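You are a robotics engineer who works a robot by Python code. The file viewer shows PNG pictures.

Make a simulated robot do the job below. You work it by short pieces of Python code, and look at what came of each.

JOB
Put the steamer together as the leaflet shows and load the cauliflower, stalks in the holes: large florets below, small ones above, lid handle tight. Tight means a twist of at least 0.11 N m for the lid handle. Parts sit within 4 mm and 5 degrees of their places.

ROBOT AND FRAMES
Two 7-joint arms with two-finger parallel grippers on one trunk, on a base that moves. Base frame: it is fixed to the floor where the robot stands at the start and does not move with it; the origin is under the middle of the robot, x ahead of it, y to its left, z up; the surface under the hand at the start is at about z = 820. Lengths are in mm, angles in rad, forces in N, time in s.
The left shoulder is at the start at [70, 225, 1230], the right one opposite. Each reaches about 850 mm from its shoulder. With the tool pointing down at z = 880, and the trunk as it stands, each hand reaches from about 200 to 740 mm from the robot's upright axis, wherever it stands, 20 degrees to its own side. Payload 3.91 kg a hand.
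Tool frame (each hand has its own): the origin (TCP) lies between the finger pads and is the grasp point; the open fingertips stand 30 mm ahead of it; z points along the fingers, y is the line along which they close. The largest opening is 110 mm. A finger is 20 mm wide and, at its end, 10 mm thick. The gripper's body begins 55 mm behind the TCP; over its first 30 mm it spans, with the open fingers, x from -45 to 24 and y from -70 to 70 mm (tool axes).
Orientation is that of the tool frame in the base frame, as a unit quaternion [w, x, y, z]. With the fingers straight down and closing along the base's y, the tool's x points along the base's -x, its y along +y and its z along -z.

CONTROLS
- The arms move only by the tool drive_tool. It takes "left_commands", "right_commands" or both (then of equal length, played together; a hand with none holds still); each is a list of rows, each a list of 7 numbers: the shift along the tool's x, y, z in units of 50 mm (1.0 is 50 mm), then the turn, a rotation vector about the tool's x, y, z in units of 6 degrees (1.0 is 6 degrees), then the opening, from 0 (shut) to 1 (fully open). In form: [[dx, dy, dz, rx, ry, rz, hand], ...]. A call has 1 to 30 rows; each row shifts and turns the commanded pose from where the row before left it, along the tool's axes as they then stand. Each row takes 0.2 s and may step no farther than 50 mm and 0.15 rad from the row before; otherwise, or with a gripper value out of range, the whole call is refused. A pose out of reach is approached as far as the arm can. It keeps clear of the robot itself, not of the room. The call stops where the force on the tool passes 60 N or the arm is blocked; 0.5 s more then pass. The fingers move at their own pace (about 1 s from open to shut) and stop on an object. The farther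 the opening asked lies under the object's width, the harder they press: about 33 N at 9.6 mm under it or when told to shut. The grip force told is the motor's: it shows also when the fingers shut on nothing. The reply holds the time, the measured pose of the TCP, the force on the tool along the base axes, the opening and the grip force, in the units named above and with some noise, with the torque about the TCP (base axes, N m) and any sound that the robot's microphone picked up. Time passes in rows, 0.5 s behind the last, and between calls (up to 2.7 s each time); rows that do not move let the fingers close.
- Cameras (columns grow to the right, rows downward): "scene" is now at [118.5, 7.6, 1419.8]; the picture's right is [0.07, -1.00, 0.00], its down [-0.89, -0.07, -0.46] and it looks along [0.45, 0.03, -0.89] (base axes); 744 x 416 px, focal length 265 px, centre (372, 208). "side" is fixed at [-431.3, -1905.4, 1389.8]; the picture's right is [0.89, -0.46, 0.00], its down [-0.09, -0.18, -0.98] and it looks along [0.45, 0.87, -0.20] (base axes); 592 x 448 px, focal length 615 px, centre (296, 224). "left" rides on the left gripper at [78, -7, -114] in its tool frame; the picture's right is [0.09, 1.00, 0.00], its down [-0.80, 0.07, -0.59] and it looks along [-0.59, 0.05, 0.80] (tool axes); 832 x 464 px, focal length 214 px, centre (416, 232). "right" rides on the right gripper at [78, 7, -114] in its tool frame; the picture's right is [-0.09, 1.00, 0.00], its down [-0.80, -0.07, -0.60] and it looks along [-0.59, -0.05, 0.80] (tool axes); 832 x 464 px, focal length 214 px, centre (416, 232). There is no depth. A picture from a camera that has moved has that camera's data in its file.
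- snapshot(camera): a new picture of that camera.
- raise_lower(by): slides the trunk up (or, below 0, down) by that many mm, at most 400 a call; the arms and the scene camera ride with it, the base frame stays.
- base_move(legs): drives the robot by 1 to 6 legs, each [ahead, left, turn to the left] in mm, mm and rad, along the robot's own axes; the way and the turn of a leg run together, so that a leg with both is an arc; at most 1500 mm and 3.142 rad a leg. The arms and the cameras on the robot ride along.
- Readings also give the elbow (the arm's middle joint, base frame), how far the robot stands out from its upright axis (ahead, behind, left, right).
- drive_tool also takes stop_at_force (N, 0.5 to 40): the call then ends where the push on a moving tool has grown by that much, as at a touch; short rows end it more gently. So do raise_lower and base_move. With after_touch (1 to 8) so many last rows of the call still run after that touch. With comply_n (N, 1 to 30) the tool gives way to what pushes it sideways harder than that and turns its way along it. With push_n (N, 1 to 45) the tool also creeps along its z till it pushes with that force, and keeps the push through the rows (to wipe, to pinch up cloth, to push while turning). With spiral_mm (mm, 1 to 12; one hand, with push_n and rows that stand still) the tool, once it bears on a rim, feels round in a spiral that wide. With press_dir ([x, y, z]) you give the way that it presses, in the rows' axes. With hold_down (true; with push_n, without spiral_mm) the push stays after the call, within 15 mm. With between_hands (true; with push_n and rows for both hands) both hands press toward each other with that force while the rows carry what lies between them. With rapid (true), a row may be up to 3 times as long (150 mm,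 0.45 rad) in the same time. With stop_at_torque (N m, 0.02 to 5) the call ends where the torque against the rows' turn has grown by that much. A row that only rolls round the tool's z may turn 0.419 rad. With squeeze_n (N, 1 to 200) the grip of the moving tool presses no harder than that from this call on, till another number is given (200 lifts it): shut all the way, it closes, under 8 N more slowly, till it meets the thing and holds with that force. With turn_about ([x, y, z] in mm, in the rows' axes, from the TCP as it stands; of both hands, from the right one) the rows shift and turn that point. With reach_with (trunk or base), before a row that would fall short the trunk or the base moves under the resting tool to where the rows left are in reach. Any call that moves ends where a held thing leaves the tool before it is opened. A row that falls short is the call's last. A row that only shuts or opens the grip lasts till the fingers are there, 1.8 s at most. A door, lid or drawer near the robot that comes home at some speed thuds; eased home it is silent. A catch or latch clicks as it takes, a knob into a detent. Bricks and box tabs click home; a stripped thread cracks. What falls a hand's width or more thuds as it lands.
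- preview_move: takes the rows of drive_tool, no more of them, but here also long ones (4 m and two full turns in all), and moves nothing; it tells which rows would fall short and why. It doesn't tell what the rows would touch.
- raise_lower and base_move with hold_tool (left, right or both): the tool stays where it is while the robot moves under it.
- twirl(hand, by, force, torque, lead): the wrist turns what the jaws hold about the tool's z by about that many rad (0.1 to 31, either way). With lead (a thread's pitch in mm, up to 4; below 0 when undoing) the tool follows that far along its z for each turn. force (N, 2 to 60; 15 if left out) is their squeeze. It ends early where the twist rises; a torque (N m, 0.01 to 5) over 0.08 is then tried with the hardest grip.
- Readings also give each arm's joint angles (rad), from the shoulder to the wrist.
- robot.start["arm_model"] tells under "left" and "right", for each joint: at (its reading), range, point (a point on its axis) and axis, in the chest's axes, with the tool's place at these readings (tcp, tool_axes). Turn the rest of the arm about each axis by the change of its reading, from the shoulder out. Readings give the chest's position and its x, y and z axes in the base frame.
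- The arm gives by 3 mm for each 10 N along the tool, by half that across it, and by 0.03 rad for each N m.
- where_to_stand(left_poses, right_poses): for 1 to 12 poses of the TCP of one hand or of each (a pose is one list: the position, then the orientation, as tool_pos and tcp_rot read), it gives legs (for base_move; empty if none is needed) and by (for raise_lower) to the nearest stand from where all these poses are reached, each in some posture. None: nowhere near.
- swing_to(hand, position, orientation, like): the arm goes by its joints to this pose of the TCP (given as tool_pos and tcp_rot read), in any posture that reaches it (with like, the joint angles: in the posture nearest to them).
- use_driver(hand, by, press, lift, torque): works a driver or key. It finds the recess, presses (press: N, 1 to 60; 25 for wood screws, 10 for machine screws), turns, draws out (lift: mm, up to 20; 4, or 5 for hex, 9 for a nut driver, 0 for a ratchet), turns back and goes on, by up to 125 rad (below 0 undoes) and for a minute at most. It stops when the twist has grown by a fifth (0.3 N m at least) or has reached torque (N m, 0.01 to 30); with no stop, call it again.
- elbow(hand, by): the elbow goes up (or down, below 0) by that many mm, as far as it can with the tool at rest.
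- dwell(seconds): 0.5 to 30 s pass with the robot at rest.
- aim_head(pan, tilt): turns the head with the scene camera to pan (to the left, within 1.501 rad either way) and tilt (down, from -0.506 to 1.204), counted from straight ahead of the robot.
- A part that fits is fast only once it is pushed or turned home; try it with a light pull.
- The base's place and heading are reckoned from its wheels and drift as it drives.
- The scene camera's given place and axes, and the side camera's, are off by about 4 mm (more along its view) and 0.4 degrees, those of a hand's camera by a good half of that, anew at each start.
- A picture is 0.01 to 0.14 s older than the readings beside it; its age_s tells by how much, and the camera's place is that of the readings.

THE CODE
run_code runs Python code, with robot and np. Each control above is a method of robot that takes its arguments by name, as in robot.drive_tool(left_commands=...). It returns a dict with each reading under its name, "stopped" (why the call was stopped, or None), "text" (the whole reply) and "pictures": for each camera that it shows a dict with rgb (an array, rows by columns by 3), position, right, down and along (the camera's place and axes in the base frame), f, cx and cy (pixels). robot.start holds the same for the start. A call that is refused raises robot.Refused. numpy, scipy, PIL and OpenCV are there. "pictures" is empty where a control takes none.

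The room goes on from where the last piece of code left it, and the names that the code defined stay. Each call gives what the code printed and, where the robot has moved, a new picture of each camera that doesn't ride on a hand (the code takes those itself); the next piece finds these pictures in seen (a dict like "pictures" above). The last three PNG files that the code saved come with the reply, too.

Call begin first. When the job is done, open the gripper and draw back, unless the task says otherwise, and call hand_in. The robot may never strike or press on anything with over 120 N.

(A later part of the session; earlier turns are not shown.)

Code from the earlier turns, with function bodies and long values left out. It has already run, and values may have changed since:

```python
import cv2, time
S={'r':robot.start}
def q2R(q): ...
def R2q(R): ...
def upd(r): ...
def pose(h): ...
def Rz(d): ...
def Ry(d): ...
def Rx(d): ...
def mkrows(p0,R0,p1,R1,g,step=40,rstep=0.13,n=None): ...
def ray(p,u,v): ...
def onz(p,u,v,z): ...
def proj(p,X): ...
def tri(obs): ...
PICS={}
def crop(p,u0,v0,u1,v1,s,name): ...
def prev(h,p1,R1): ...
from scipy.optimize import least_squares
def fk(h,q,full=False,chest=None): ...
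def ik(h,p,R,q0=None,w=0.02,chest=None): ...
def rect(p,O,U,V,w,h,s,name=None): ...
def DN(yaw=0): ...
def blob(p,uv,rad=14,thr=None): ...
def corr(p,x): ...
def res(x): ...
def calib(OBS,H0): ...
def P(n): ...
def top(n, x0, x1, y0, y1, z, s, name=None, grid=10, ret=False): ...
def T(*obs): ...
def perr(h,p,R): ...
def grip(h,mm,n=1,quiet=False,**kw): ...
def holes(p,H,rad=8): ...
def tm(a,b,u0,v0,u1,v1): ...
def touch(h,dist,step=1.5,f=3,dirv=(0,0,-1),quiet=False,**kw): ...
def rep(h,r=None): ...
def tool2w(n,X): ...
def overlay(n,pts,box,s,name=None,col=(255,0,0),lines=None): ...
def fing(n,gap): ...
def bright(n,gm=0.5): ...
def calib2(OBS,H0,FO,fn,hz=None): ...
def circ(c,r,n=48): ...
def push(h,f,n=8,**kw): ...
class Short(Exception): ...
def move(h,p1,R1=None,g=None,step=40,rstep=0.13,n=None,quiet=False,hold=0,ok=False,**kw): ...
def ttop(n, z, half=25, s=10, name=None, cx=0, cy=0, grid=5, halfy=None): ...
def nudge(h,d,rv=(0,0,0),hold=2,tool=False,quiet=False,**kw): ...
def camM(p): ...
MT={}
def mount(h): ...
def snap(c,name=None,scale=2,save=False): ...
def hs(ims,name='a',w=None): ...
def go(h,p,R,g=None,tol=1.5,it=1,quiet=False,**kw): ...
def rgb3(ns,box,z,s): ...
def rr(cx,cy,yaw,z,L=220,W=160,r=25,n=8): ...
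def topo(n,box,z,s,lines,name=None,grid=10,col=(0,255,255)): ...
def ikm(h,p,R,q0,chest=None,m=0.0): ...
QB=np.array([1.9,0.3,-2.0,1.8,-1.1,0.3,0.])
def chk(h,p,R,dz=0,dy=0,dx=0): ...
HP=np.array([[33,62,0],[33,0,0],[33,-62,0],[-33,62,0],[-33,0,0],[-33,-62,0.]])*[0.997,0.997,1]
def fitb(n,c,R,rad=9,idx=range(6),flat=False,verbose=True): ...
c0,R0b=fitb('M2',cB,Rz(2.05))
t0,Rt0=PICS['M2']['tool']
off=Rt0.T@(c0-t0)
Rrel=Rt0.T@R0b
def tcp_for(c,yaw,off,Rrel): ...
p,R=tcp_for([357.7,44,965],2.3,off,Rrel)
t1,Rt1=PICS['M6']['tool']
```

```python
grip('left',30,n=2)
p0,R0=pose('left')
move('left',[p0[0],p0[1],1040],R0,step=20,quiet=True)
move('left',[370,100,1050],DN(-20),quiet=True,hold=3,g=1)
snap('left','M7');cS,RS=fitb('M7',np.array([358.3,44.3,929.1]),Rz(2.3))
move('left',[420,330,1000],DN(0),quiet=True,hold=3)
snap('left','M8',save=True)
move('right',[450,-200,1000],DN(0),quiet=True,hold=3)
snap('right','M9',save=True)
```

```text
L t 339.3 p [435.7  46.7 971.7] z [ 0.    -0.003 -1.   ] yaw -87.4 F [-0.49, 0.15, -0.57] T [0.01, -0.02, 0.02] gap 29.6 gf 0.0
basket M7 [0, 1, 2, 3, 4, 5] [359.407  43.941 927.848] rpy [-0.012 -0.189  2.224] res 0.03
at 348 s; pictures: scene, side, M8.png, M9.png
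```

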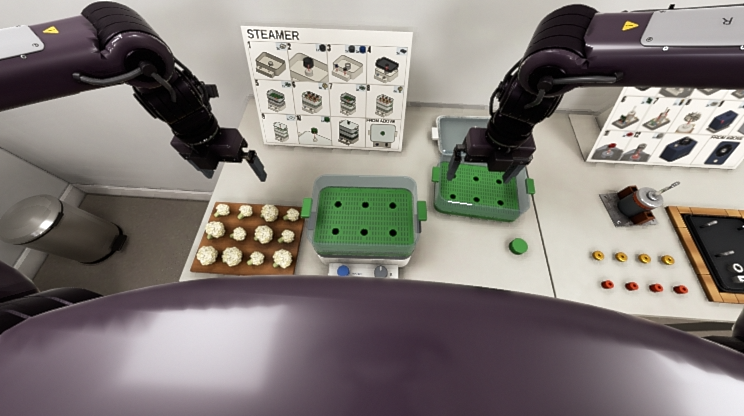

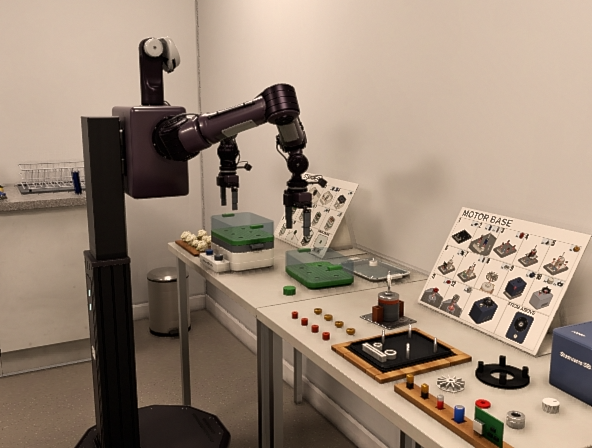

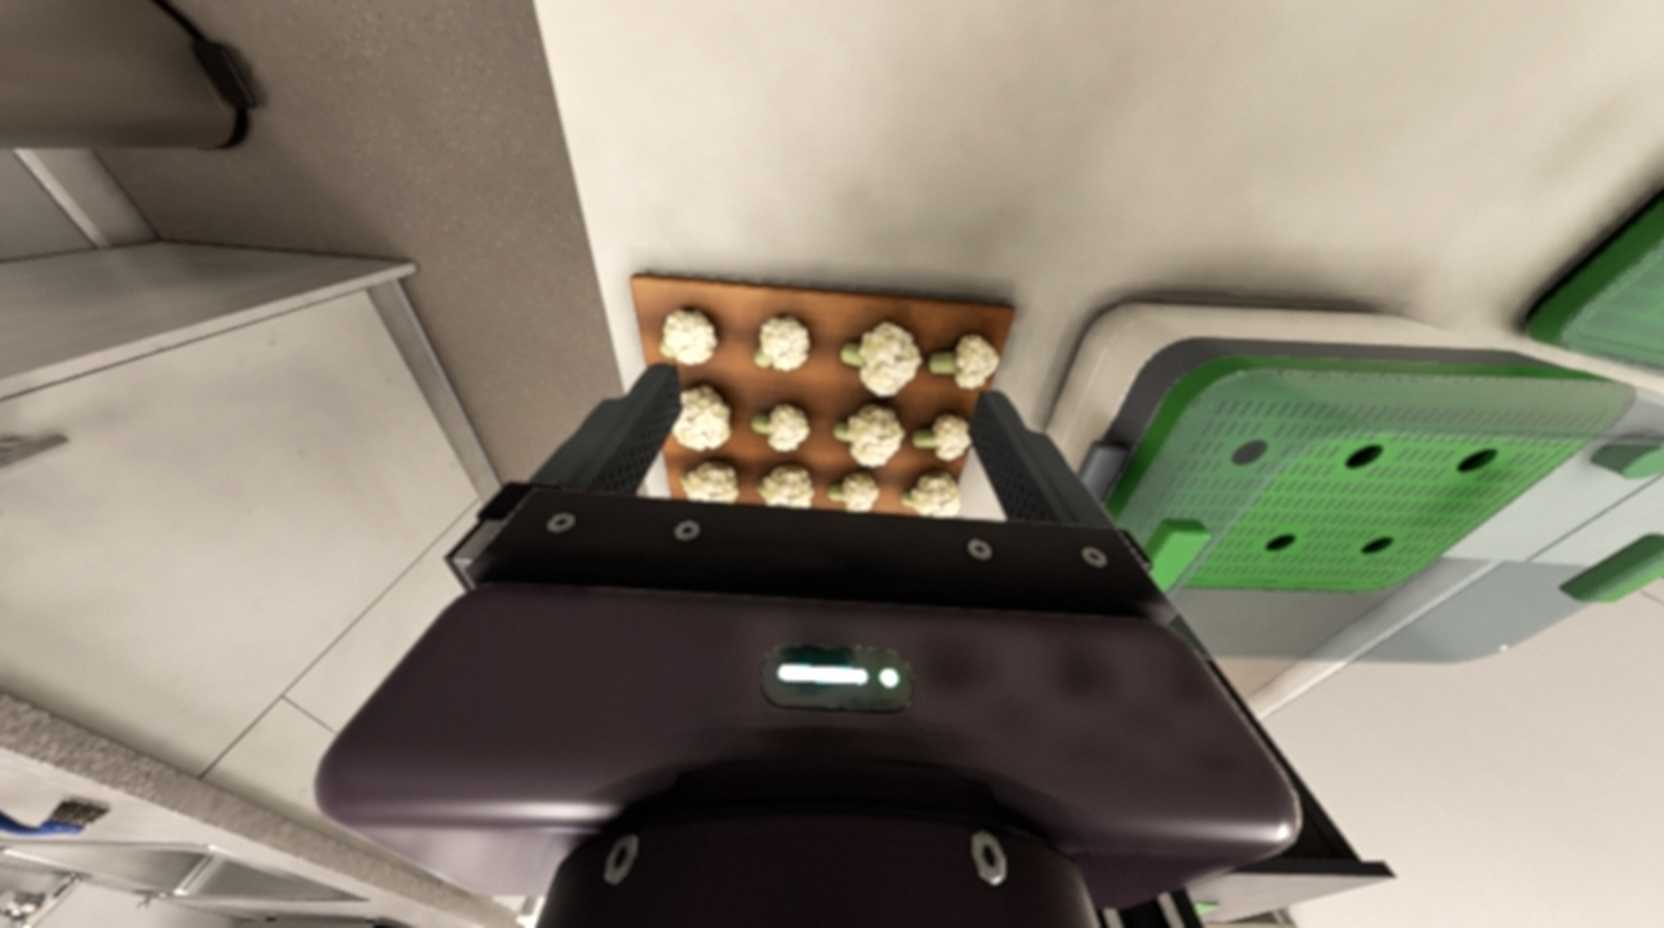

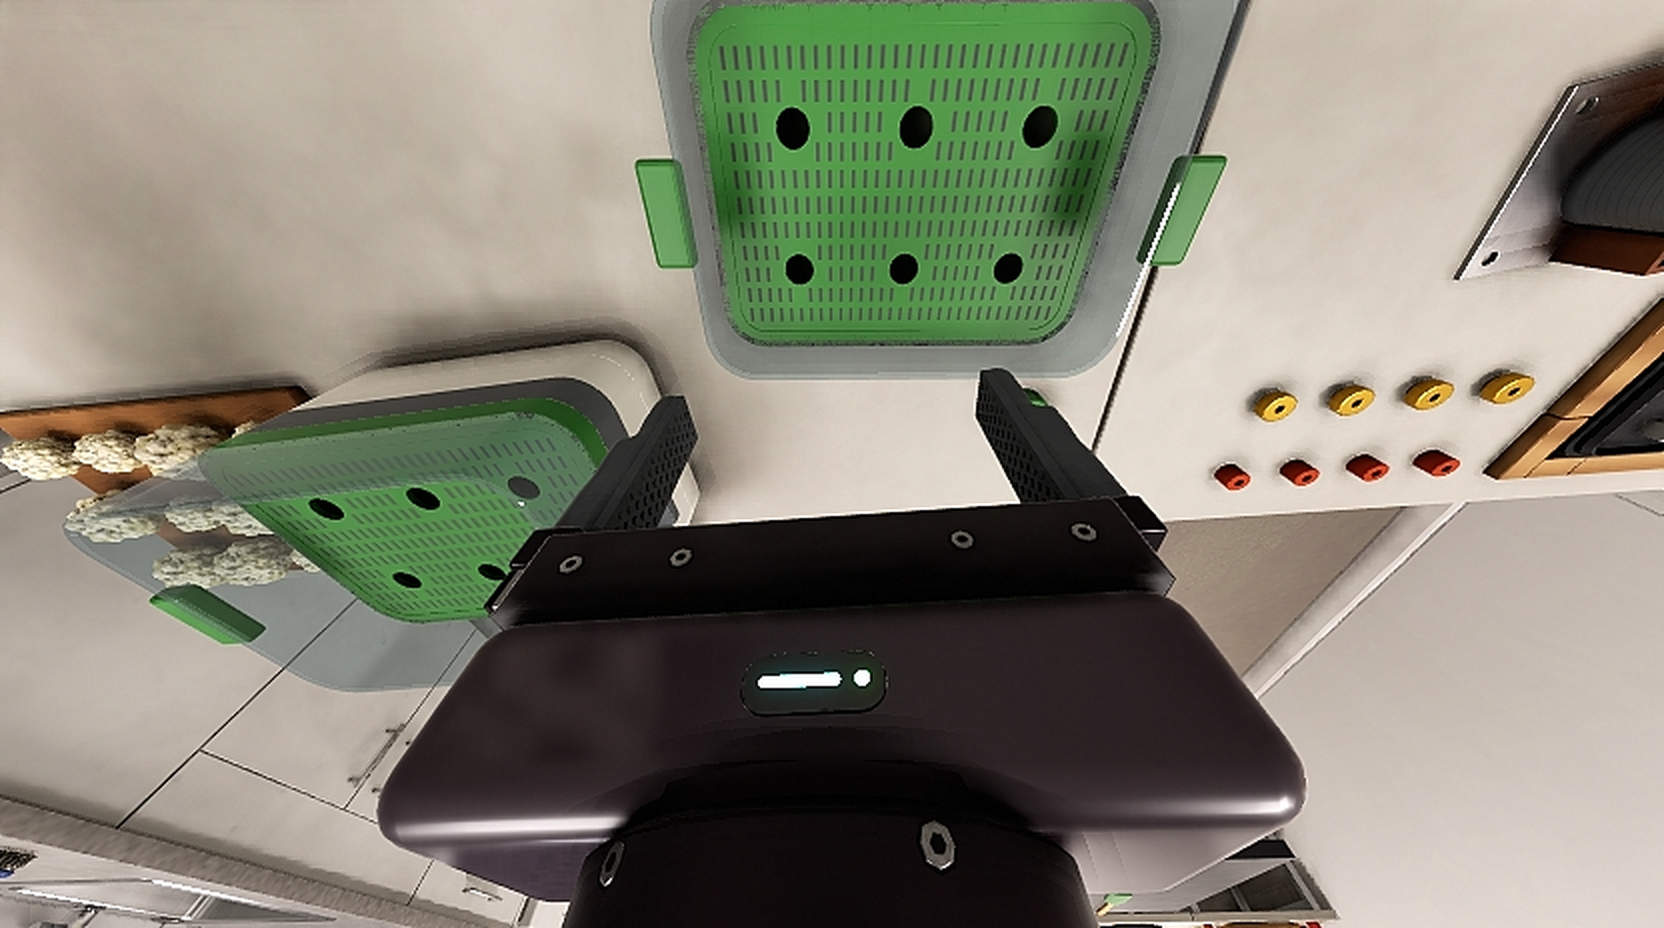

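```python
move('left',[500,330,960],DN(-45),quiet=True)
move('left',[490,420,900],DN(-90),quiet=True,hold=3);snap('left','FV6')
move('left',[490,330,900],DN(-90),quiet=True,hold=3);snap('left','FV7')
move('left',[490,330,900],Ry(25)@DN(0),quiet=True,hold=3);snap('left','FV8')
def look(n,c,half,s,up=(0,0,1)):
    # virtual camera aimed at c, 'up' upright; scale s px per mm at c
    p=P(n);d=np.array(c,float)-p['position'];d/=np.linalg.norm(d);r=np.cross(d,up);r/=np.linalg.norm(r);dn=np.cross(d,r)
    hw,hh=(half,half) if np.isscalar(half) else half
    return rect(p,np.array(c)-hw*r-hh*dn,r,dn,2*hw,2*hh,s)
hs([look(n,[360,330,850],(135,55),6) for n in('FV6','FV8')],w=1)
for n in ('FV6','FV8'): print(P(n)['position'])
```

```text
[ 494.466  344.579 1013.348]
[607.659 333.353 969.95 ]
at 356 s; pictures: scene, side, a.png
```

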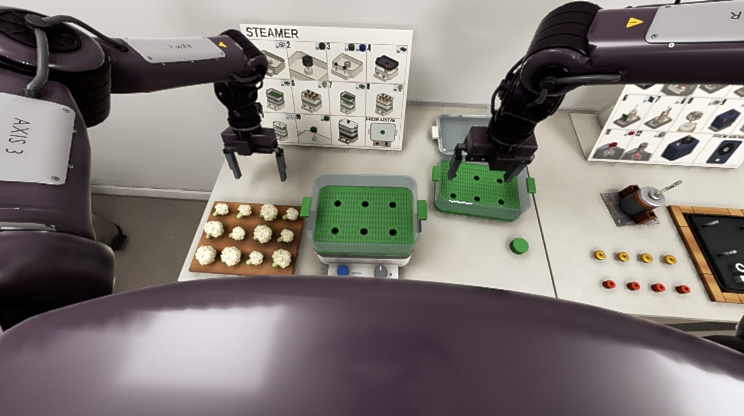

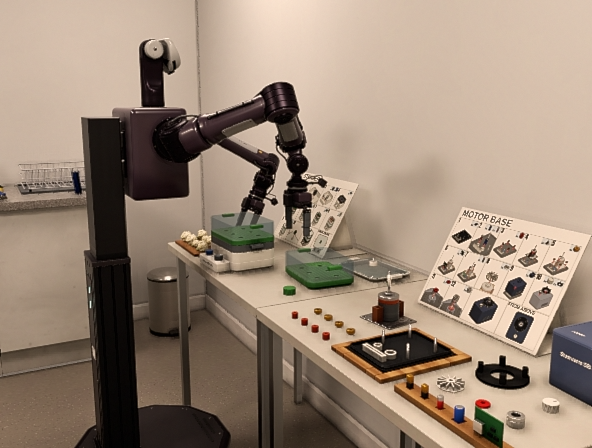

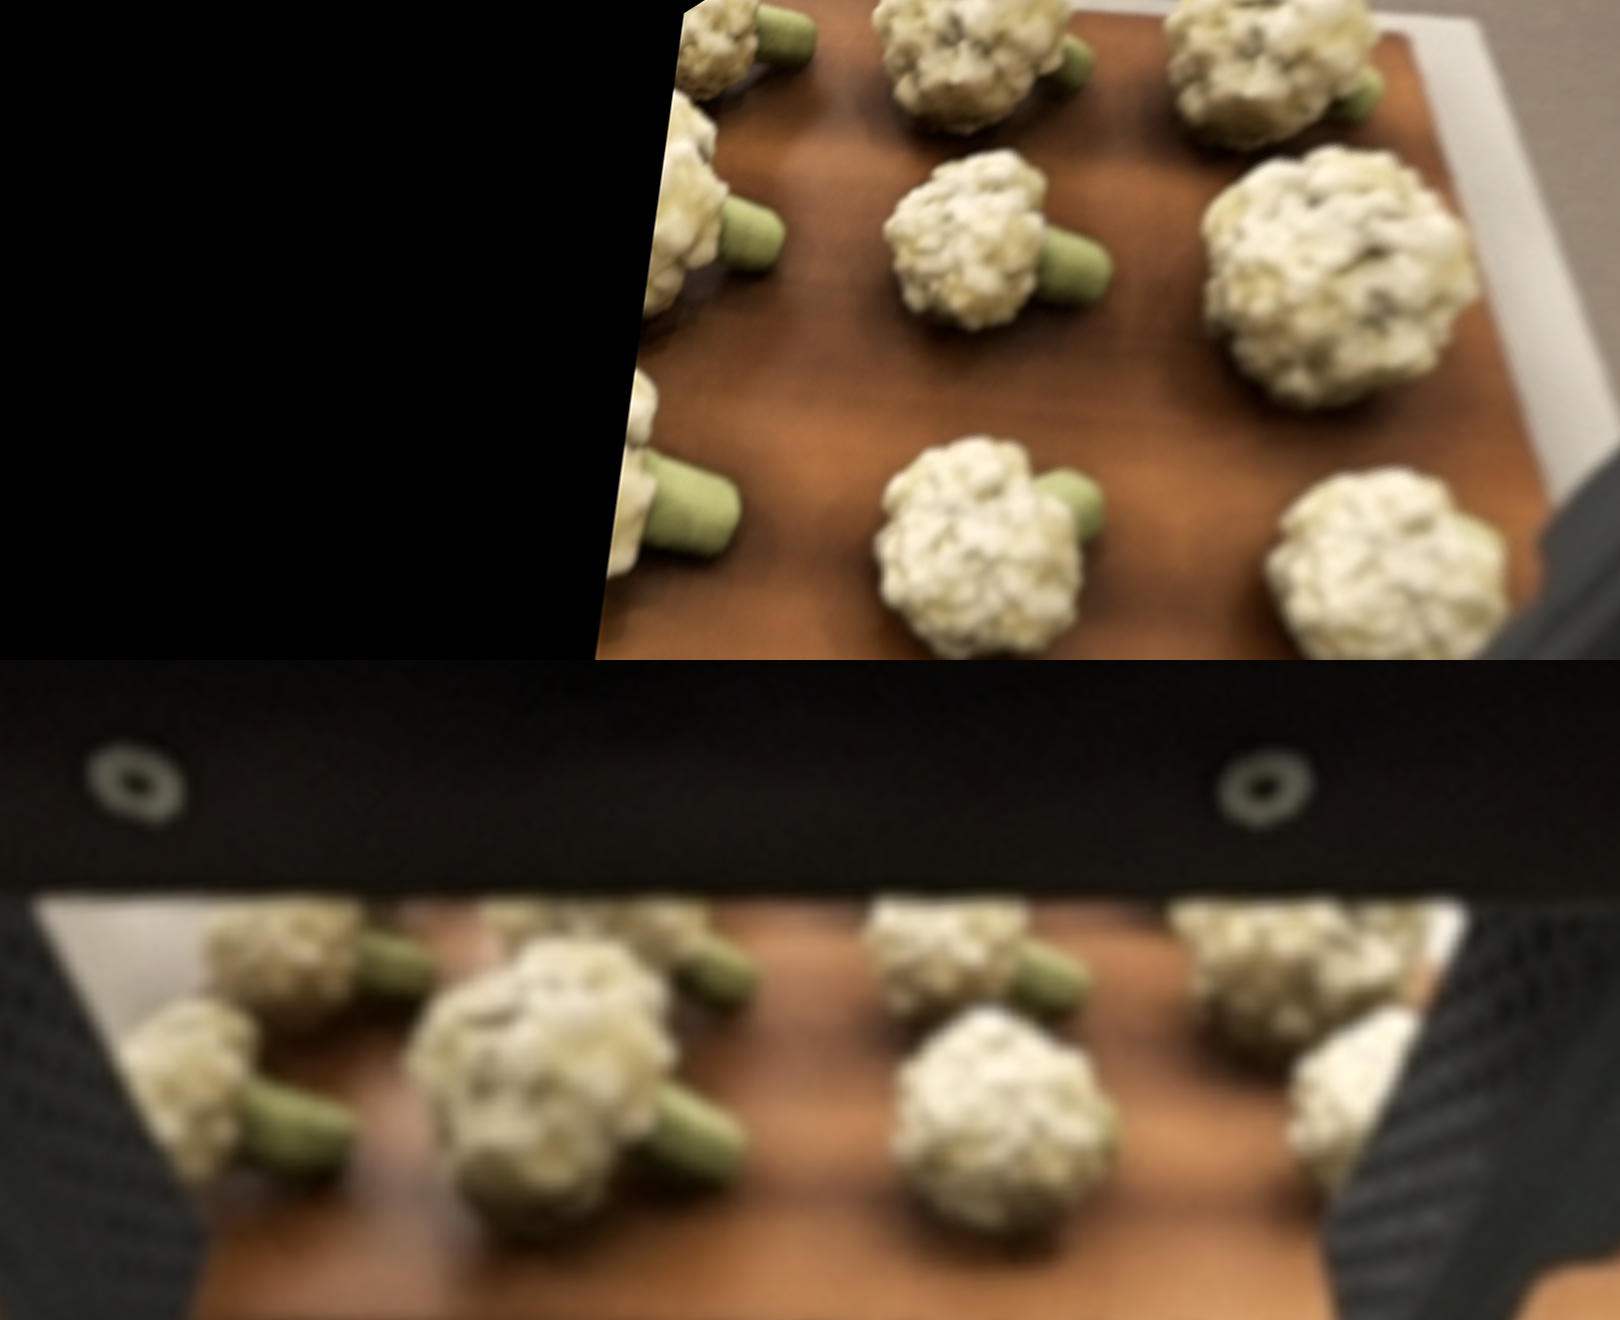

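```python
def seg(rgb):
    a=rgb.astype(float)+2;r,g,b=a[...,0],a[...,1],a[...,2]
    rg=r/g;gb=g/b
    sg=lambda x:1/(1+np.exp(-np.clip(x,-30,30)))
    board=sg((rg-1.24)/0.04)
    lit=sg((g-45)/6)
    stalk=(1-board)*sg((1.03+0.12*(gb-1.5)-rg)/0.015)*sg((gb-1.28)/0.04)*sg((g-25)/4)
    head=(1-board)*(1-stalk)*lit
    return head,stalk,board
ims=[]
for n in ['FV1','FV3','FV4','FV6']:
    p=PICS[n];h,s,b=seg(p['rgb']);uv=proj(P(n),[340,330,850]);u0=int(np.clip(uv[0]-200,0,432))
    ims+= [cv2.resize(p['rgb'][:260,u0:u0+400],None,fx=2,fy=2),cv2.resize((np.dstack([h,s,b])*255).astype(np.uint8)[:260,u0:u0+400],None,fx=2,fy=2)]
hs(ims[:4],'a',2);hs(ims[4:],'b',2)
```

```text
at 356 s; pictures: a.png, b.png
```

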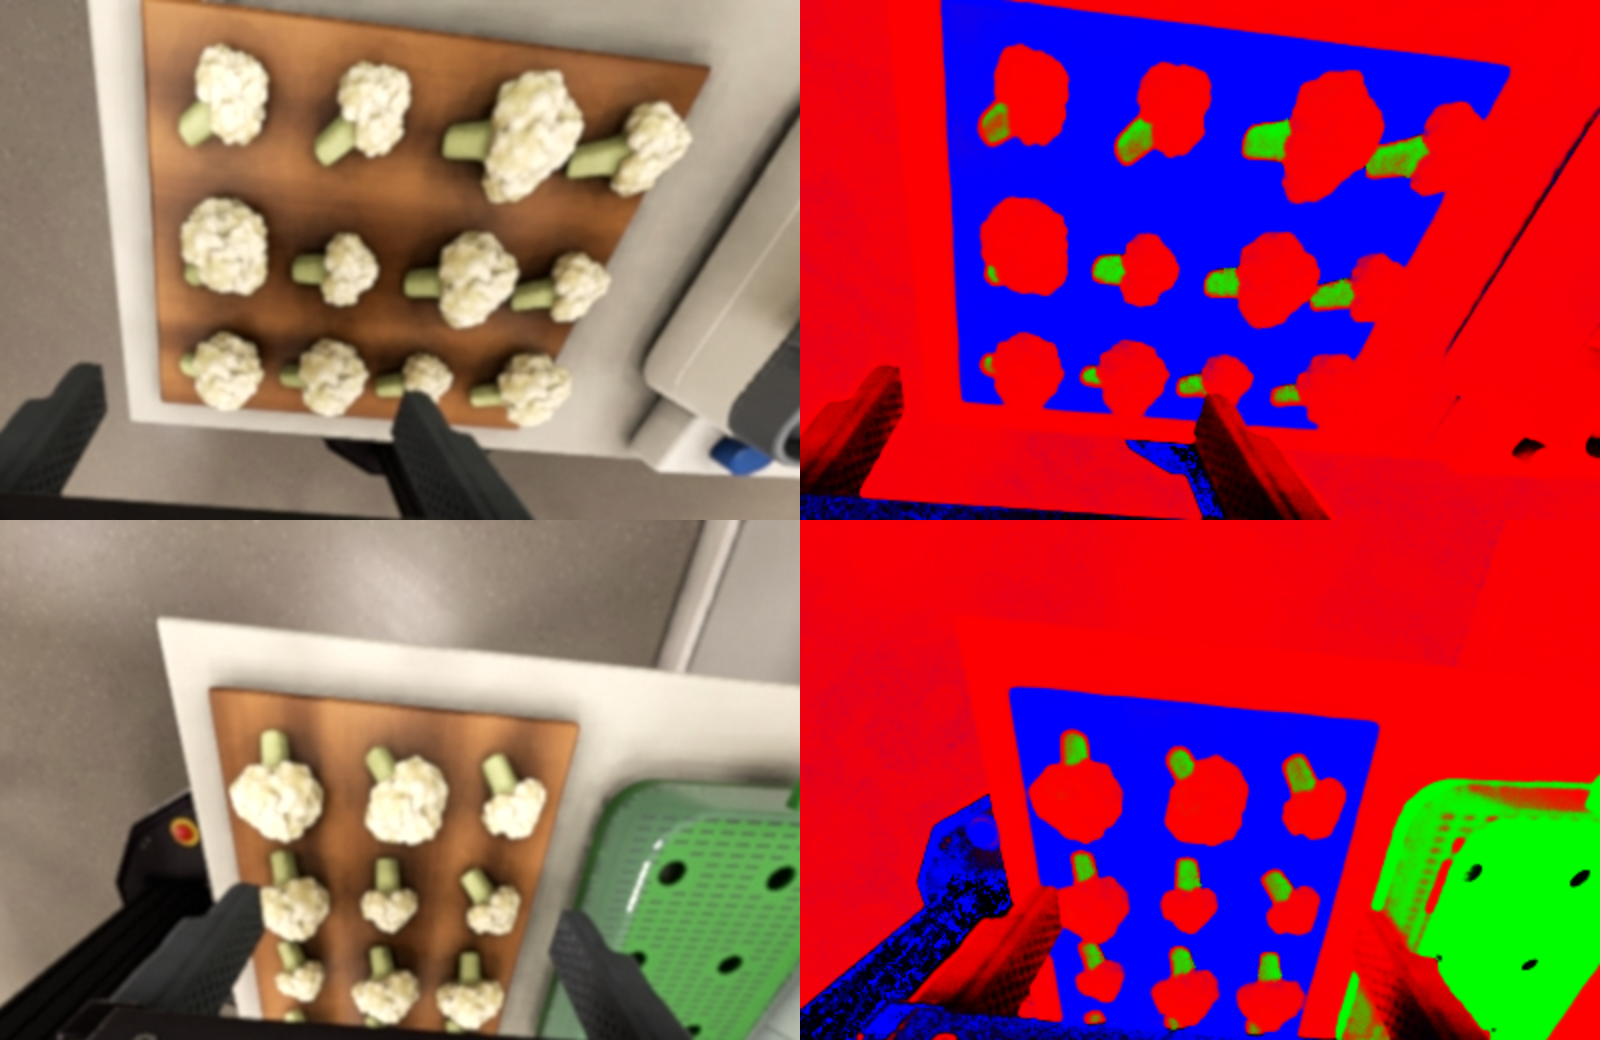

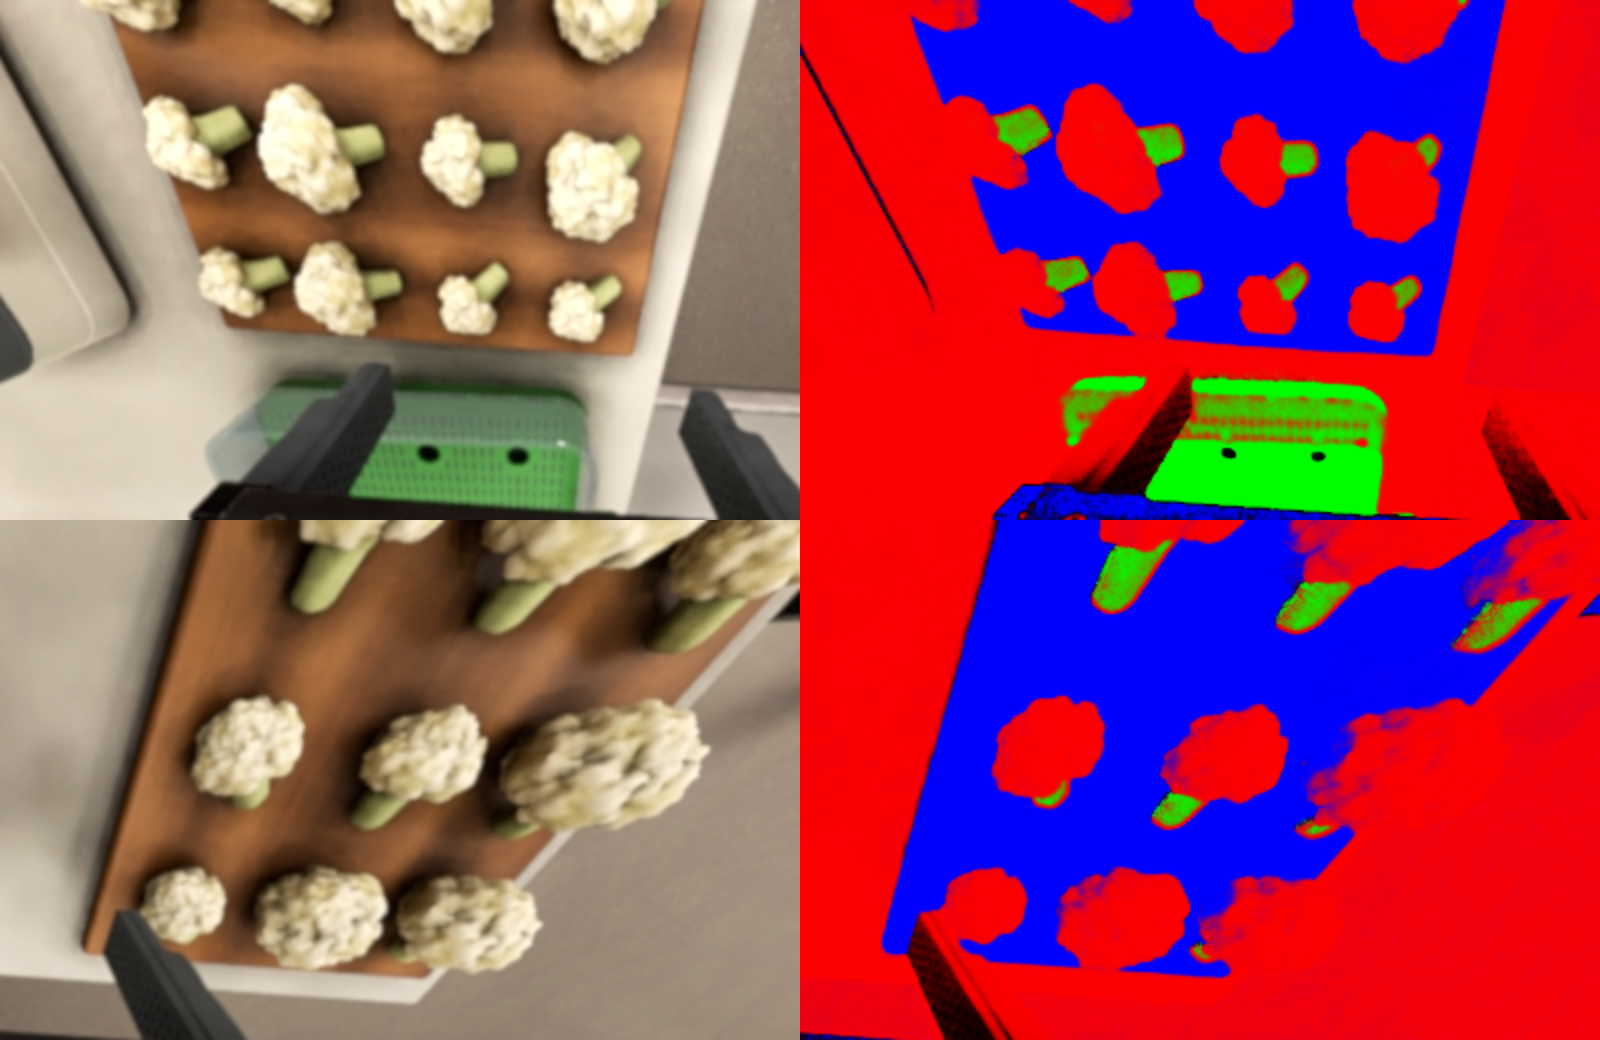

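```python
print(T(('FV1',(1194-832),1),('FV0',398,53)) if False else '')
def adir(az,tilt): # stalk direction; az in deg from +x, tilt from straight down
    a,t=np.radians([az,tilt]);return np.array([np.cos(a)*np.sin(t),np.sin(a)*np.sin(t),-np.cos(t)])
def frame(a):
    e1=np.cross(a,[0.3,0.9,0.1]) if abs(a[2])>0.9 else np.cross(a,[0,0,1.]);e1/=np.linalg.norm(e1);return e1,np.cross(a,e1)
_ph=np.linspace(0,2*np.pi,24,endpoint=False);_th=np.linspace(-np.pi/2,np.pi/2,15)
SHP={'L':np.array([23.,15,6.3,7.5,33]),'S':np.array([16.5,11,6.3,7.5,30])}  # head r, half height, tip r, root r, length
def fl_pts(c,a,sh):
    e1,e2=frame(a);ring=np.cos(_ph)[:,None]*e1+np.sin(_ph)[:,None]*e2
    H=(c+sh[0]*np.cos(_th)[:,None,None]*ring+sh[1]*np.sin(_th)[:,None,None]*a).reshape(-1,3)
    St=np.vstack([c+a*sh[4]+sh[2]*ring,c+a*8+sh[3]*ring]);return H,St
_N=np.stack([np.cos(np.linspace(0,2*np.pi,40,endpoint=False)),np.sin(np.linspace(0,2*np.pi,40,endpoint=False))],1)
def fl_sd(p,c,a,sh,UV):
    D=UV@_N.T
    return [(D-(proj(p,Q)@_N.T).max(0)).max(1) for Q in fl_pts(c,a,sh)]
def gripmask(p,UV,gap):
    t,R=p['tool'];bad=np.zeros(len(UV),bool);D=UV@_N.T
    for s in(1,-1):
        Q=np.array([[x,s*(gap/2+y),z] for x in(-10,10) for y,z in((0,30),(11,30),(0,-55),(22,-55))])
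        bad|=(D-(proj(p,t+Q@R.T)@_N.T).max(0)).max(1)<3
    Q=np.array([[x,y,z] for x in(-45,25) for y in(-72,72) for z in(-53,-85)])
    bad|=(D-(proj(p,t+Q@R.T)@_N.T).max(0)).max(1)<4
    return bad
ZB=826.;BRD=(236,420,212,450)
def raysz(p,UV,z):
    d=p['along']+np.outer((UV[:,0]-p['cx'])/p['f'],p['right'])+np.outer((UV[:,1]-p['cy'])/p['f'],p['down'])
    return p['position']+d*((z-p['position'][2])/d[:,2])[:,None]
FL={}
for i,row in enumerate(['SSLS','LSLS','LLSL']):
    for j,k in enumerate(row):
        FL[(i,j)]=dict(k=k,x=np.array([[394,335,272][i],[412,354,294,236][j],846 if k=='L' else 841,100,60 if k=='L' else 70.]))
for key in[(0,0),(0,1),(1,0)]: FL[key]['x'][3]=120
def prep(key,views,margin=9):
    f=FL[key];out=[]
    for n in views:
        p=P(n);c=f['x'][:3];a=adir(*f['x'][3:5])
        if (c-p['position'])@p['along']<60: continue
        Q=proj(p,np.vstack(fl_pts(c,a,SHP[f['k']])));lo=np.maximum(Q.min(0)-margin,0).astype(int);hi=np.minimum(Q.max(0)+margin,[831,270]).astype(int)
        if (hi-lo).min()<20: continue
        uu,vv=np.meshgrid(np.arange(lo[0],hi[0]),np.arange(lo[1],hi[1]));UV=np.stack([uu.ravel(),vv.ravel()],1)+.5
        m=1-seg(p['rgb'][lo[1]:hi[1],lo[0]:hi[0]])[2].ravel()
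        G=raysz(p,UV,ZB);ok=(G[:,0]>BRD[0])&(G[:,0]<BRD[1])&(G[:,1]>BRD[2])&(G[:,1]<BRD[3])|(m<0.1)
        ok&=~gripmask(p,UV,p.get('gap',110))
        ok&=np.abs(np.minimum(*fl_sd(p,c,a,SHP[f['k']],UV)))<margin
        for k2,g in FL.items():
            if k2!=key and not g.get('gone') and np.linalg.norm(g['x'][:2]-c[:2])<100:
                ok&=np.minimum(*fl_sd(p,g['x'][:3],adir(*g['x'][3:5]),SHP[g['k']],UV))>3
        if ok.sum()>150: out.append((p,UV[ok],m[ok],n))
    return out
def fres(x,sh,data,w=1.2):
    return np.concatenate([1/(1+np.exp(np.clip(np.minimum(*fl_sd(p,x[:3],adir(*x[3:5]),sh,UV))/w,-20,20)))-m for p,UV,m,n in data])
def ffit(key,views,free=False,margin=9):
    f=FL[key];data=prep(key,views,margin);x0=f['x'].copy();sh0=SHP[f['k']]
    if free:
        s=least_squares(lambda x:np.r_[fres(x[:5],x[5:],data),(x[5:]-sh0)*0.1],np.r_[x0,sh0],diff_step=None,max_nfev=15);f['sh']=s.x[5:]
    else: s=least_squares(lambda x:np.r_[fres(x,sh0,data),(x[2]-x0[2])*0.2,(x[4]-x0[4])*0.1],x0,max_nfev=15)
    f['x']=s.x[:5];f['rms']=float(np.sqrt(np.mean(s.fun**2)));return len(data)
V0=['FV0','FV1','FV2','FV3','FV4','FV5','M8','FV6','FV7']
for n in V0:
    p=PICS[n];R=camM(p)@MT['left'][1].T;p['tool']=(p['position']-R@MT['left'][0],R)
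t=time.time()
for key in FL: ffit(key,V0,margin=12)
for key in FL: nv=ffit(key,V0,True);print(key,FL[key]['k'],nv,FL[key]['x'].round(1),FL[key]['sh'].round(1),round(FL[key]['rms'],3))
print(time.time()-t)
def fl_draw(n,keys=None,s=3,box=None):
    p=P(n);L=[]
    for key in keys or FL:
        f=FL[key]
        if f.get('gone'): continue
        for Q in fl_pts(f['x'][:3],adir(*f['x'][3:5]),f.get('sh',SHP[f['k']])):
            uv=proj(p,Q);hi=cv2.convexHull(uv.astype(np.float32),returnPoints=False).ravel();L.append(Q[np.r_[hi,hi[0]]])
    return overlay(n,[],box or (200,0,700,260),s,lines=L)
hs([fl_draw('FV1'),fl_draw('FV4')],w=1)
```

```text
(0, 0) S 8 [394.7 418.1 846.1 124.3  64.8] [16.4 14.8  5.9  7.8 26.6] 0.162
(0, 1) S 9 [395.7 358.4 846.  134.6  63.9] [16.2 14.8  6.   7.8 26.4] 0.17
(0, 2) L 9 [392.1 291.9 851.6  98.3  58. ] [22.1 18.   5.9  7.9 31.8] 0.197
(0, 3) S 7 [393.2 234.9 846.  108.3  62.3] [16.2 13.5  6.2  7.1 27.3] 0.209
(1, 0) L 8 [338.1 416.7 851.5 133.9  57.5] [21.9 19.3  6.2  7.5 29.7] 0.179
(1, 1) S 9 [332.1 356.  846.7  98.2  63.7] [16.1 14.2  5.7  7.9 26.9] 0.177
(1, 2) L 9 [334.5 292.3 853.3 108.   55.3] [21.8 17.8  6.1  7.5 32.1] 0.201
(1, 3) S 7 [334.5 235.3 847.4 116.6  61.4] [15.8 13.   5.8  7.7 27.5] 0.213
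(2, 0) L 8 [273.5 413.1 853.5 102.2  54.7] [21.3 19.4  6.7  7.4 31.6] 0.193
(2, 1) L 8 [275.8 352.9 855.9 113.9  51.3] [21.1 17.9  4.5  8.4 35.5] 0.203
(2, 2) S 7 [275.7 295.4 853.  118.6  53.6] [16.  12.9  5.5  6.5 30.4] 0.183
(2, 3) L 6 [278.5 233.8 855.1 128.1  53.5] [21.4 18.   4.9  9.3 33. ] 0.198
27.66311264038086
at 356 s; pictures: a.png
```

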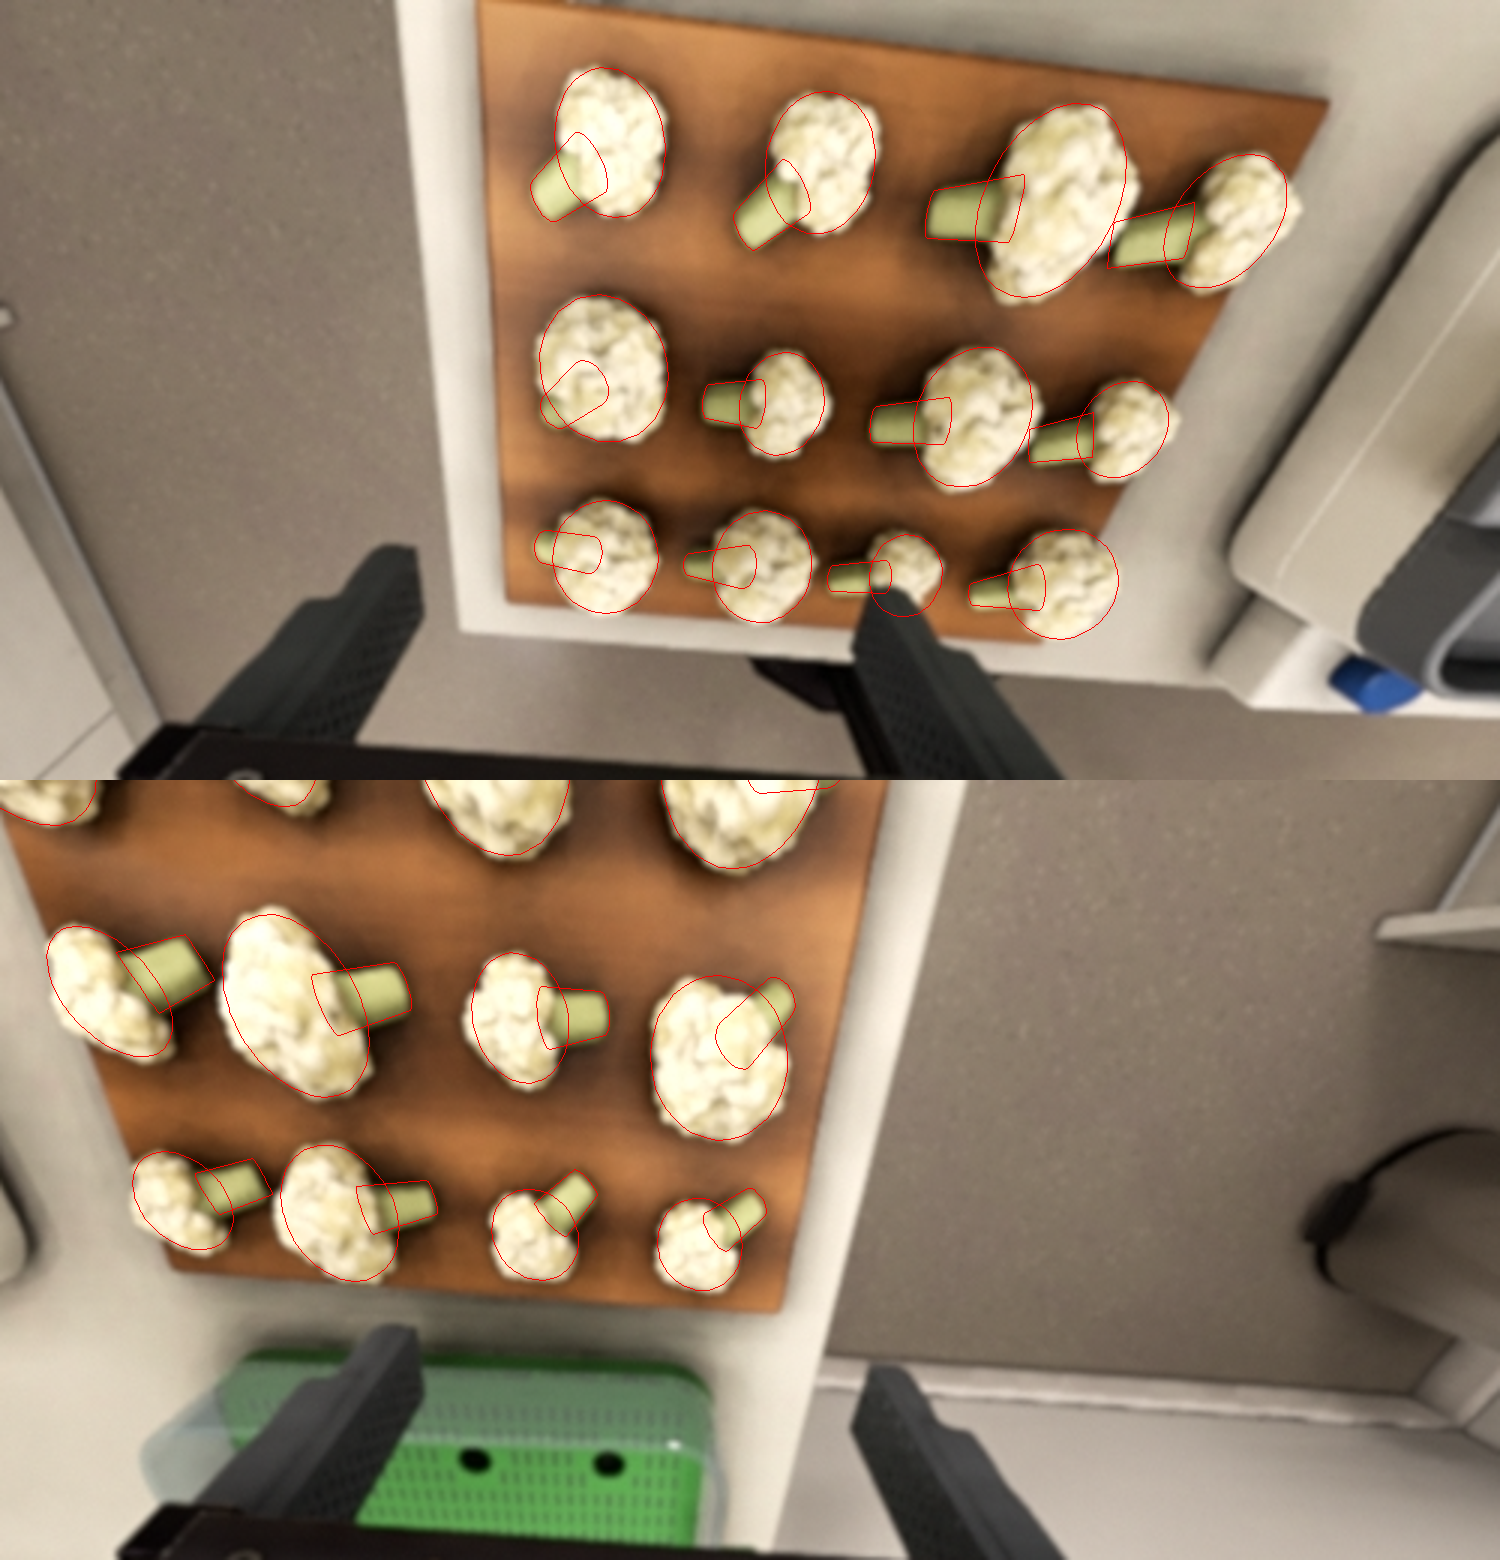

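```python
SHP={'L':np.array([21.8,18.3,6,7.7,31.5]),'S':np.array([16.1,14,5.9,7.8,27])}
NOM={'L':(852.,57.),'S':(846.2,63.5)};ZB=830.;BRD=(242,420,212,450)
def ffit(key,views,margin=9,wz=3,wt=1.2):
    f=FL[key];data=prep(key,views,margin);x0=f['x'].copy();sh0=SHP[f['k']];z0,t0=NOM[f['k']]
    s=least_squares(lambda x:np.r_[fres(x,sh0,data),(x[2]-z0)*wz,(x[4]-t0)*wt],x0,max_nfev=20)
    f['x']=s.x[:5];f['rms']=float(np.sqrt(np.mean(s.fun**2)));f.pop('sh',None);return len(data)
for key in FL:
    FL[key]['x'][[2,4]]=NOM[FL[key]['k']]
for key in FL: nv=ffit(key,V0);print(key,FL[key]['k'],nv,FL[key]['x'].round(1),round(FL[key]['rms'],3))
ZG=20.
def pickpose(x,al):
    R=DN(x[3])@Ry(al);return x[:3]-R@[0,0,ZG],R
def boxpts(x,y,z,n=4):
    g=np.stack(np.meshgrid(np.linspace(*x,n),np.linspace(*y,n+3),np.linspace(*z,n)),-1).reshape(-1,3);return g
def grip_pts(gap,h='left'):
    sy=-7 if h=='left' else 7
    B=[boxpts((-45,24),(-70,70),(-85,-55)),boxpts((-47,40),(-68,68),(-130,-85)),boxpts((55,100),(sy-22,sy+22),(-150,-98))]
    a=np.linspace(0,2*np.pi,16);B+=[np.stack([50*np.cos(a),50*np.sin(a),0*a+z],1) for z in(-130,-160,-190,-220,-240)]
    F=[]
    for s in(1,-1): F+=[boxpts((-10,10),(s*gap/2,s*(gap/2+10)),(8,30),3),boxpts((-10,10),(s*gap/2,s*(gap/2+16)),(-55,8),5)]
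    return np.vstack(B),np.vstack(F)
def sd_stack(X,ztop):
    L=(X-[358.3,44,0])@Rz(2.3);q=np.abs(L[:,:2])-[55,85];d=np.linalg.norm(np.maximum(q,0),axis=1)+np.minimum(q.max(1),0)-25
    q2=np.abs(L[:,:2])-[22,128];d2=np.linalg.norm(np.maximum(q2,0),axis=1)+np.minimum(q2.max(1),0)
    d=np.minimum(d,d2);dz=X[:,2]-ztop
    return np.where((d>0)&(dz>0),np.hypot(d,dz),np.maximum(d,dz))
def clear_pick(key,p,R,gap,ztop):
    B,F=grip_pts(gap);B=p+B@R.T;F=p+F@R.T;A=np.vstack([B,F])
    o=[np.array(g['x'][:3]) for k,g in FL.items() if k!=key and not g.get('gone')];r=[SHP[g['k']][0]+2 for k,g in FL.items() if k!=key and not g.get('gone')]
    dn=min([np.linalg.norm(A-c,axis=1).min()-rr_ for c,rr_ in zip(o,r)] or [99])
    return dict(stack=round(sd_stack(A,ztop).min(),1),neigh=round(dn,1),board=round(A[:,2].min()-ZB,1))
print(S['r']['chest position'])
for key,f in FL.items():
    al=32 if f['k']=='L' else 35;p,R=pickpose(f['x'],al)
    print(key,f['k'],clear_pick(key,p,R,60 if f['k']=='L' else 48,981 if f['k']=='L' else 1048))
    for dz in(40,120): print('     ',dz,chk('left',p,R,dz))
```

```text
(0, 0) S 8 [394.8 417.9 846.5 124.1  63.4] 0.168
(0, 1) S 9 [395.9 358.2 846.3 134.7  63.2] 0.173
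(0, 2) L 9 [392.1 292.  851.8  98.3  57.6] 0.2
(0, 3) S 7 [393.2 235.  846.1 108.1  63. ] 0.198
(1, 0) L 8 [338.3 416.5 851.9 134.1  56. ] 0.182
(1, 1) S 9 [332.  355.9 846.6  98.4  63.5] 0.18
(1, 2) L 9 [334.3 292.3 852.9 106.8  56.6] 0.203
(1, 3) S 7 [334.3 235.4 846.7 116.3  63.2] 0.214
(2, 0) L 8 [273.3 413.2 852.7 100.9  57.1] 0.192
(2, 1) L 8 [274.9 353.1 853.9 109.8  55.3] 0.203
(2, 2) S 8 [274.7 295.4 848.2 115.9  62.2] 0.206
(2, 3) L 6 [277.6 233.4 853.5 127.1  55.6] 0.189
[5.0, 1.5, 1274.4]
(0, 0) S {'stack': np.float64(104.8), 'neigh': np.float64(-1.0), 'board': np.float64(2.5)}
      40 A e11 a0.23 m0.00 j1 q2=2.57 q7=1.5 | B e0 a0.00 m0.09 j5 q2=0.65 q7=1.4
      120 A e0 a0.00 m0.18 j6 q2=0.45 q7=-0.9 | B e0 a0.00 m0.15 j5 q2=0.59 q7=1.3
(0, 1) S {'stack': np.float64(69.2), 'neigh': np.float64(1.3), 'board': np.float64(2.4)}
      40 A e15 a0.31 m0.00 j1 q2=2.57 q7=1.8 | B e0 a0.00 m0.10 j5 q2=0.50 q7=1.6
      120 A e52 a0.53 m0.00 j1 q2=2.57 q7=1.8 | B e0 a0.00 m0.14 j5 q2=0.44 q7=1.5
(0, 2) L {'stack': np.float64(-7.3), 'neigh': np.float64(-5.8), 'board': np.float64(8.0)}
      40 A e16 a0.32 m0.00 j1 q2=2.57 q7=1.4 | B e0 a0.00 m0.13 j5 q2=0.41 q7=1.5
      120 A e52 a0.54 m0.00 j1 q2=2.57 q7=1.2 | B e0 a0.00 m0.16 j5 q2=0.40 q7=1.4
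(0, 3) S {'stack': np.float64(-58.9), 'neigh': np.float64(4.4), 'board': np.float64(2.2)}
      40 A e28 a0.52 m0.00 j1 q2=2.57 q7=1.6 | B e0 a0.00 m0.13 j5 q2=0.16 q7=1.7
      120 A e0 a0.00 m0.08 j6 q2=0.35 q7=-0.7 | B e0 a0.00 m0.13 j5 q2=0.14 q7=1.6
(1, 0) L {'stack': np.float64(110.7), 'neigh': np.float64(7.0), 'board': np.float64(8.2)}
      40 A e4 a0.09 m0.00 j1 q2=2.57 q7=1.7 | B e0 a0.00 m0.10 j5 q2=0.84 q7=1.6
      120 A e34 a0.38 m0.00 j1 q2=2.49 q7=1.7 | B e0 a0.00 m0.17 j5 q2=0.77 q7=1.5
(1, 1) S {'stack': np.float64(-4.5), 'neigh': np.float64(-4.4), 'board': np.float64(2.7)}
      40 A e10 a0.21 m0.00 j1 q2=2.57 q7=1.4 | B e0 a0.00 m0.09 j5 q2=0.62 q7=1.5
      120 A e44 a0.46 m0.00 j1 q2=2.57 q7=1.2 | B e0 a0.00 m0.14 j5 q2=0.60 q7=1.4
(1, 2) L {'stack': np.float64(-1.4), 'neigh': np.float64(-12.5), 'board': np.float64(9.1)}
      40 A e13 a0.28 m0.00 j1 q2=2.57 q7=1.6 | B e0 a0.00 m0.13 j5 q2=0.46 q7=1.7
      120 A e0 a0.00 m0.14 j6 q2=0.50 q7=-0.8 | B e0 a0.00 m0.15 j5 q2=0.44 q7=1.6
(1, 3) S {'stack': np.float64(-54.4), 'neigh': np.float64(-1.7), 'board': np.float64(2.8)}
      40 A e24 a0.46 m0.00 j1 q2=2.57 q7=1.8 | B e0 a0.00 m0.14 j5 q2=0.23 q7=1.9
      120 A e0 a0.00 m0.01 j6 q2=0.37 q7=-0.6 | B e0 a0.00 m0.14 j5 q2=0.20 q7=1.8
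(2, 0) L {'stack': np.float64(94.1), 'neigh': np.float64(-3.7), 'board': np.float64(8.9)}
      40 A e2 a0.03 m0.00 j1 q2=2.57 q7=1.5 | B e0 a0.00 m0.07 j5 q2=1.02 q7=1.3
      120 A e0 a0.00 m0.39 j6 q2=0.54 q7=-0.6 | B e0 a0.00 m0.17 j5 q2=0.98 q7=1.2
(2, 1) L {'stack': np.float64(45.2), 'neigh': np.float64(-3.0), 'board': np.float64(10.1)}
      40 A e6 a0.13 m0.00 j1 q2=2.57 q7=1.7 | B e0 a0.00 m0.09 j5 q2=0.75 q7=1.7
      120 A e0 a0.00 m0.23 j6 q2=0.56 q7=-0.8 | B e0 a0.00 m0.15 j5 q2=0.72 q7=1.6
(2, 2) S {'stack': np.float64(-23.7), 'neigh': np.float64(-5.8), 'board': np.float64(4.3)}
      40 A e15 a0.30 m0.00 j1 q2=2.57 q7=1.8 | B e0 a0.00 m0.12 j5 q2=0.46 q7=1.9
      120 A e0 a0.00 m0.09 j6 q2=0.52 q7=-0.6 | B e0 a0.00 m0.14 j5 q2=0.45 q7=1.8
(2, 3) L {'stack': np.float64(-33.3), 'neigh': np.float64(3.2), 'board': np.float64(9.8)}
      40 A e18 a0.35 m0.00 j1 q2=2.57 q7=2.0 | B e0 a0.00 m0.17 j5 q2=0.38 q7=2.1
      120 A e0 a0.00 m0.00 j6 q2=0.36 q7=-0.4 | B e0 a0.00 m0.18 j5 q2=0.35 q7=2.0
at 356 s; pictures: none, as the robot has not moved
```

```python
cS=np.array([358.6,44.2,929.]);RS=Rz(2.3)
def holepos(j,lev=0): return cS+RS@HP[j]+[0,0,67*lev]
def placepose(hole,psi,th,hgt):
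    R=DN(psi)@Ry(-th);return hole+[0,0,hgt]-R@[0,0,ZG],R
def chkB(h,p,R,dz):
    q,e,a,m,j=ikm(h,np.array(p,float),R,QB,np.array([4,2,1239+dz]));return 'e%.0f m%.2f j%d'%(e,m,j)
for lev in(0,1):
  for dz in(120,200):
    for psi in(47,92,137):
        print(lev,dz,psi,[chkB('left',*placepose(holepos(j,lev),psi,26,hg),dz) for j,hg in((0,15),(2,15),(3,15),(5,15),(3,90),(5,90))])
```

```text
0 120 47 ['e0 m0.40 j5', 'e0 m0.43 j5', 'e0 m0.41 j5', 'e0 m0.48 j5', 'e0 m0.38 j5', 'e0 m0.45 j5']
0 120 92 ['e0 m0.55 j4', 'e0 m0.59 j5', 'e0 m0.35 j4', 'e0 m0.48 j4', 'e0 m0.19 j4', 'e0 m0.33 j4']
0 120 137 ['e0 m0.36 j4', 'e0 m0.54 j4', 'e0 m0.19 j4', 'e0 m0.39 j4', 'e0 m0.03 j4', 'e0 m0.24 j4']
0 200 47 ['e0 m0.43 j5', 'e0 m0.49 j5', 'e0 m0.45 j5', 'e0 m0.52 j5', 'e0 m0.41 j5', 'e0 m0.48 j5']
0 200 92 ['e0 m0.74 j4', 'e0 m0.74 j5', 'e0 m0.55 j4', 'e0 m0.68 j4', 'e0 m0.36 j4', 'e0 m0.49 j4']
0 200 137 ['e0 m0.55 j4', 'e0 m0.72 j4', 'e0 m0.41 j4', 'e0 m0.57 j4', 'e0 m0.20 j4', 'e0 m0.40 j4']
1 120 47 ['e0 m0.38 j5', 'e0 m0.43 j5', 'e0 m0.38 j5', 'e0 m0.45 j5', 'e0 m0.34 j4', 'e0 m0.46 j5']
1 120 92 ['e0 m0.42 j4', 'e0 m0.50 j5', 'e0 m0.21 j4', 'e0 m0.35 j4', 'e0 m0.10 j4', 'e0 m0.25 j4']
1 120 137 ['e0 m0.23 j4', 'e0 m0.41 j5', 'e0 m0.04 j4', 'e0 m0.25 j4', 'e7 m0.00 j5', 'e0 m0.14 j4']
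1 200 47 ['e0 m0.40 j5', 'e0 m0.45 j5', 'e0 m0.42 j5', 'e0 m0.45 j5', 'e0 m0.39 j5', 'e0 m0.45 j5']
1 200 92 ['e0 m0.57 j4', 'e0 m0.61 j5', 'e0 m0.38 j4', 'e0 m0.50 j4', 'e0 m0.21 j4', 'e0 m0.36 j4']
1 200 137 ['e0 m0.39 j4', 'e0 m0.57 j5', 'e0 m0.22 j4', 'e0 m0.41 j4', 'e0 m0.05 j4', 'e0 m0.26 j4']
at 356 s; pictures: none, as the robot has not moved
```

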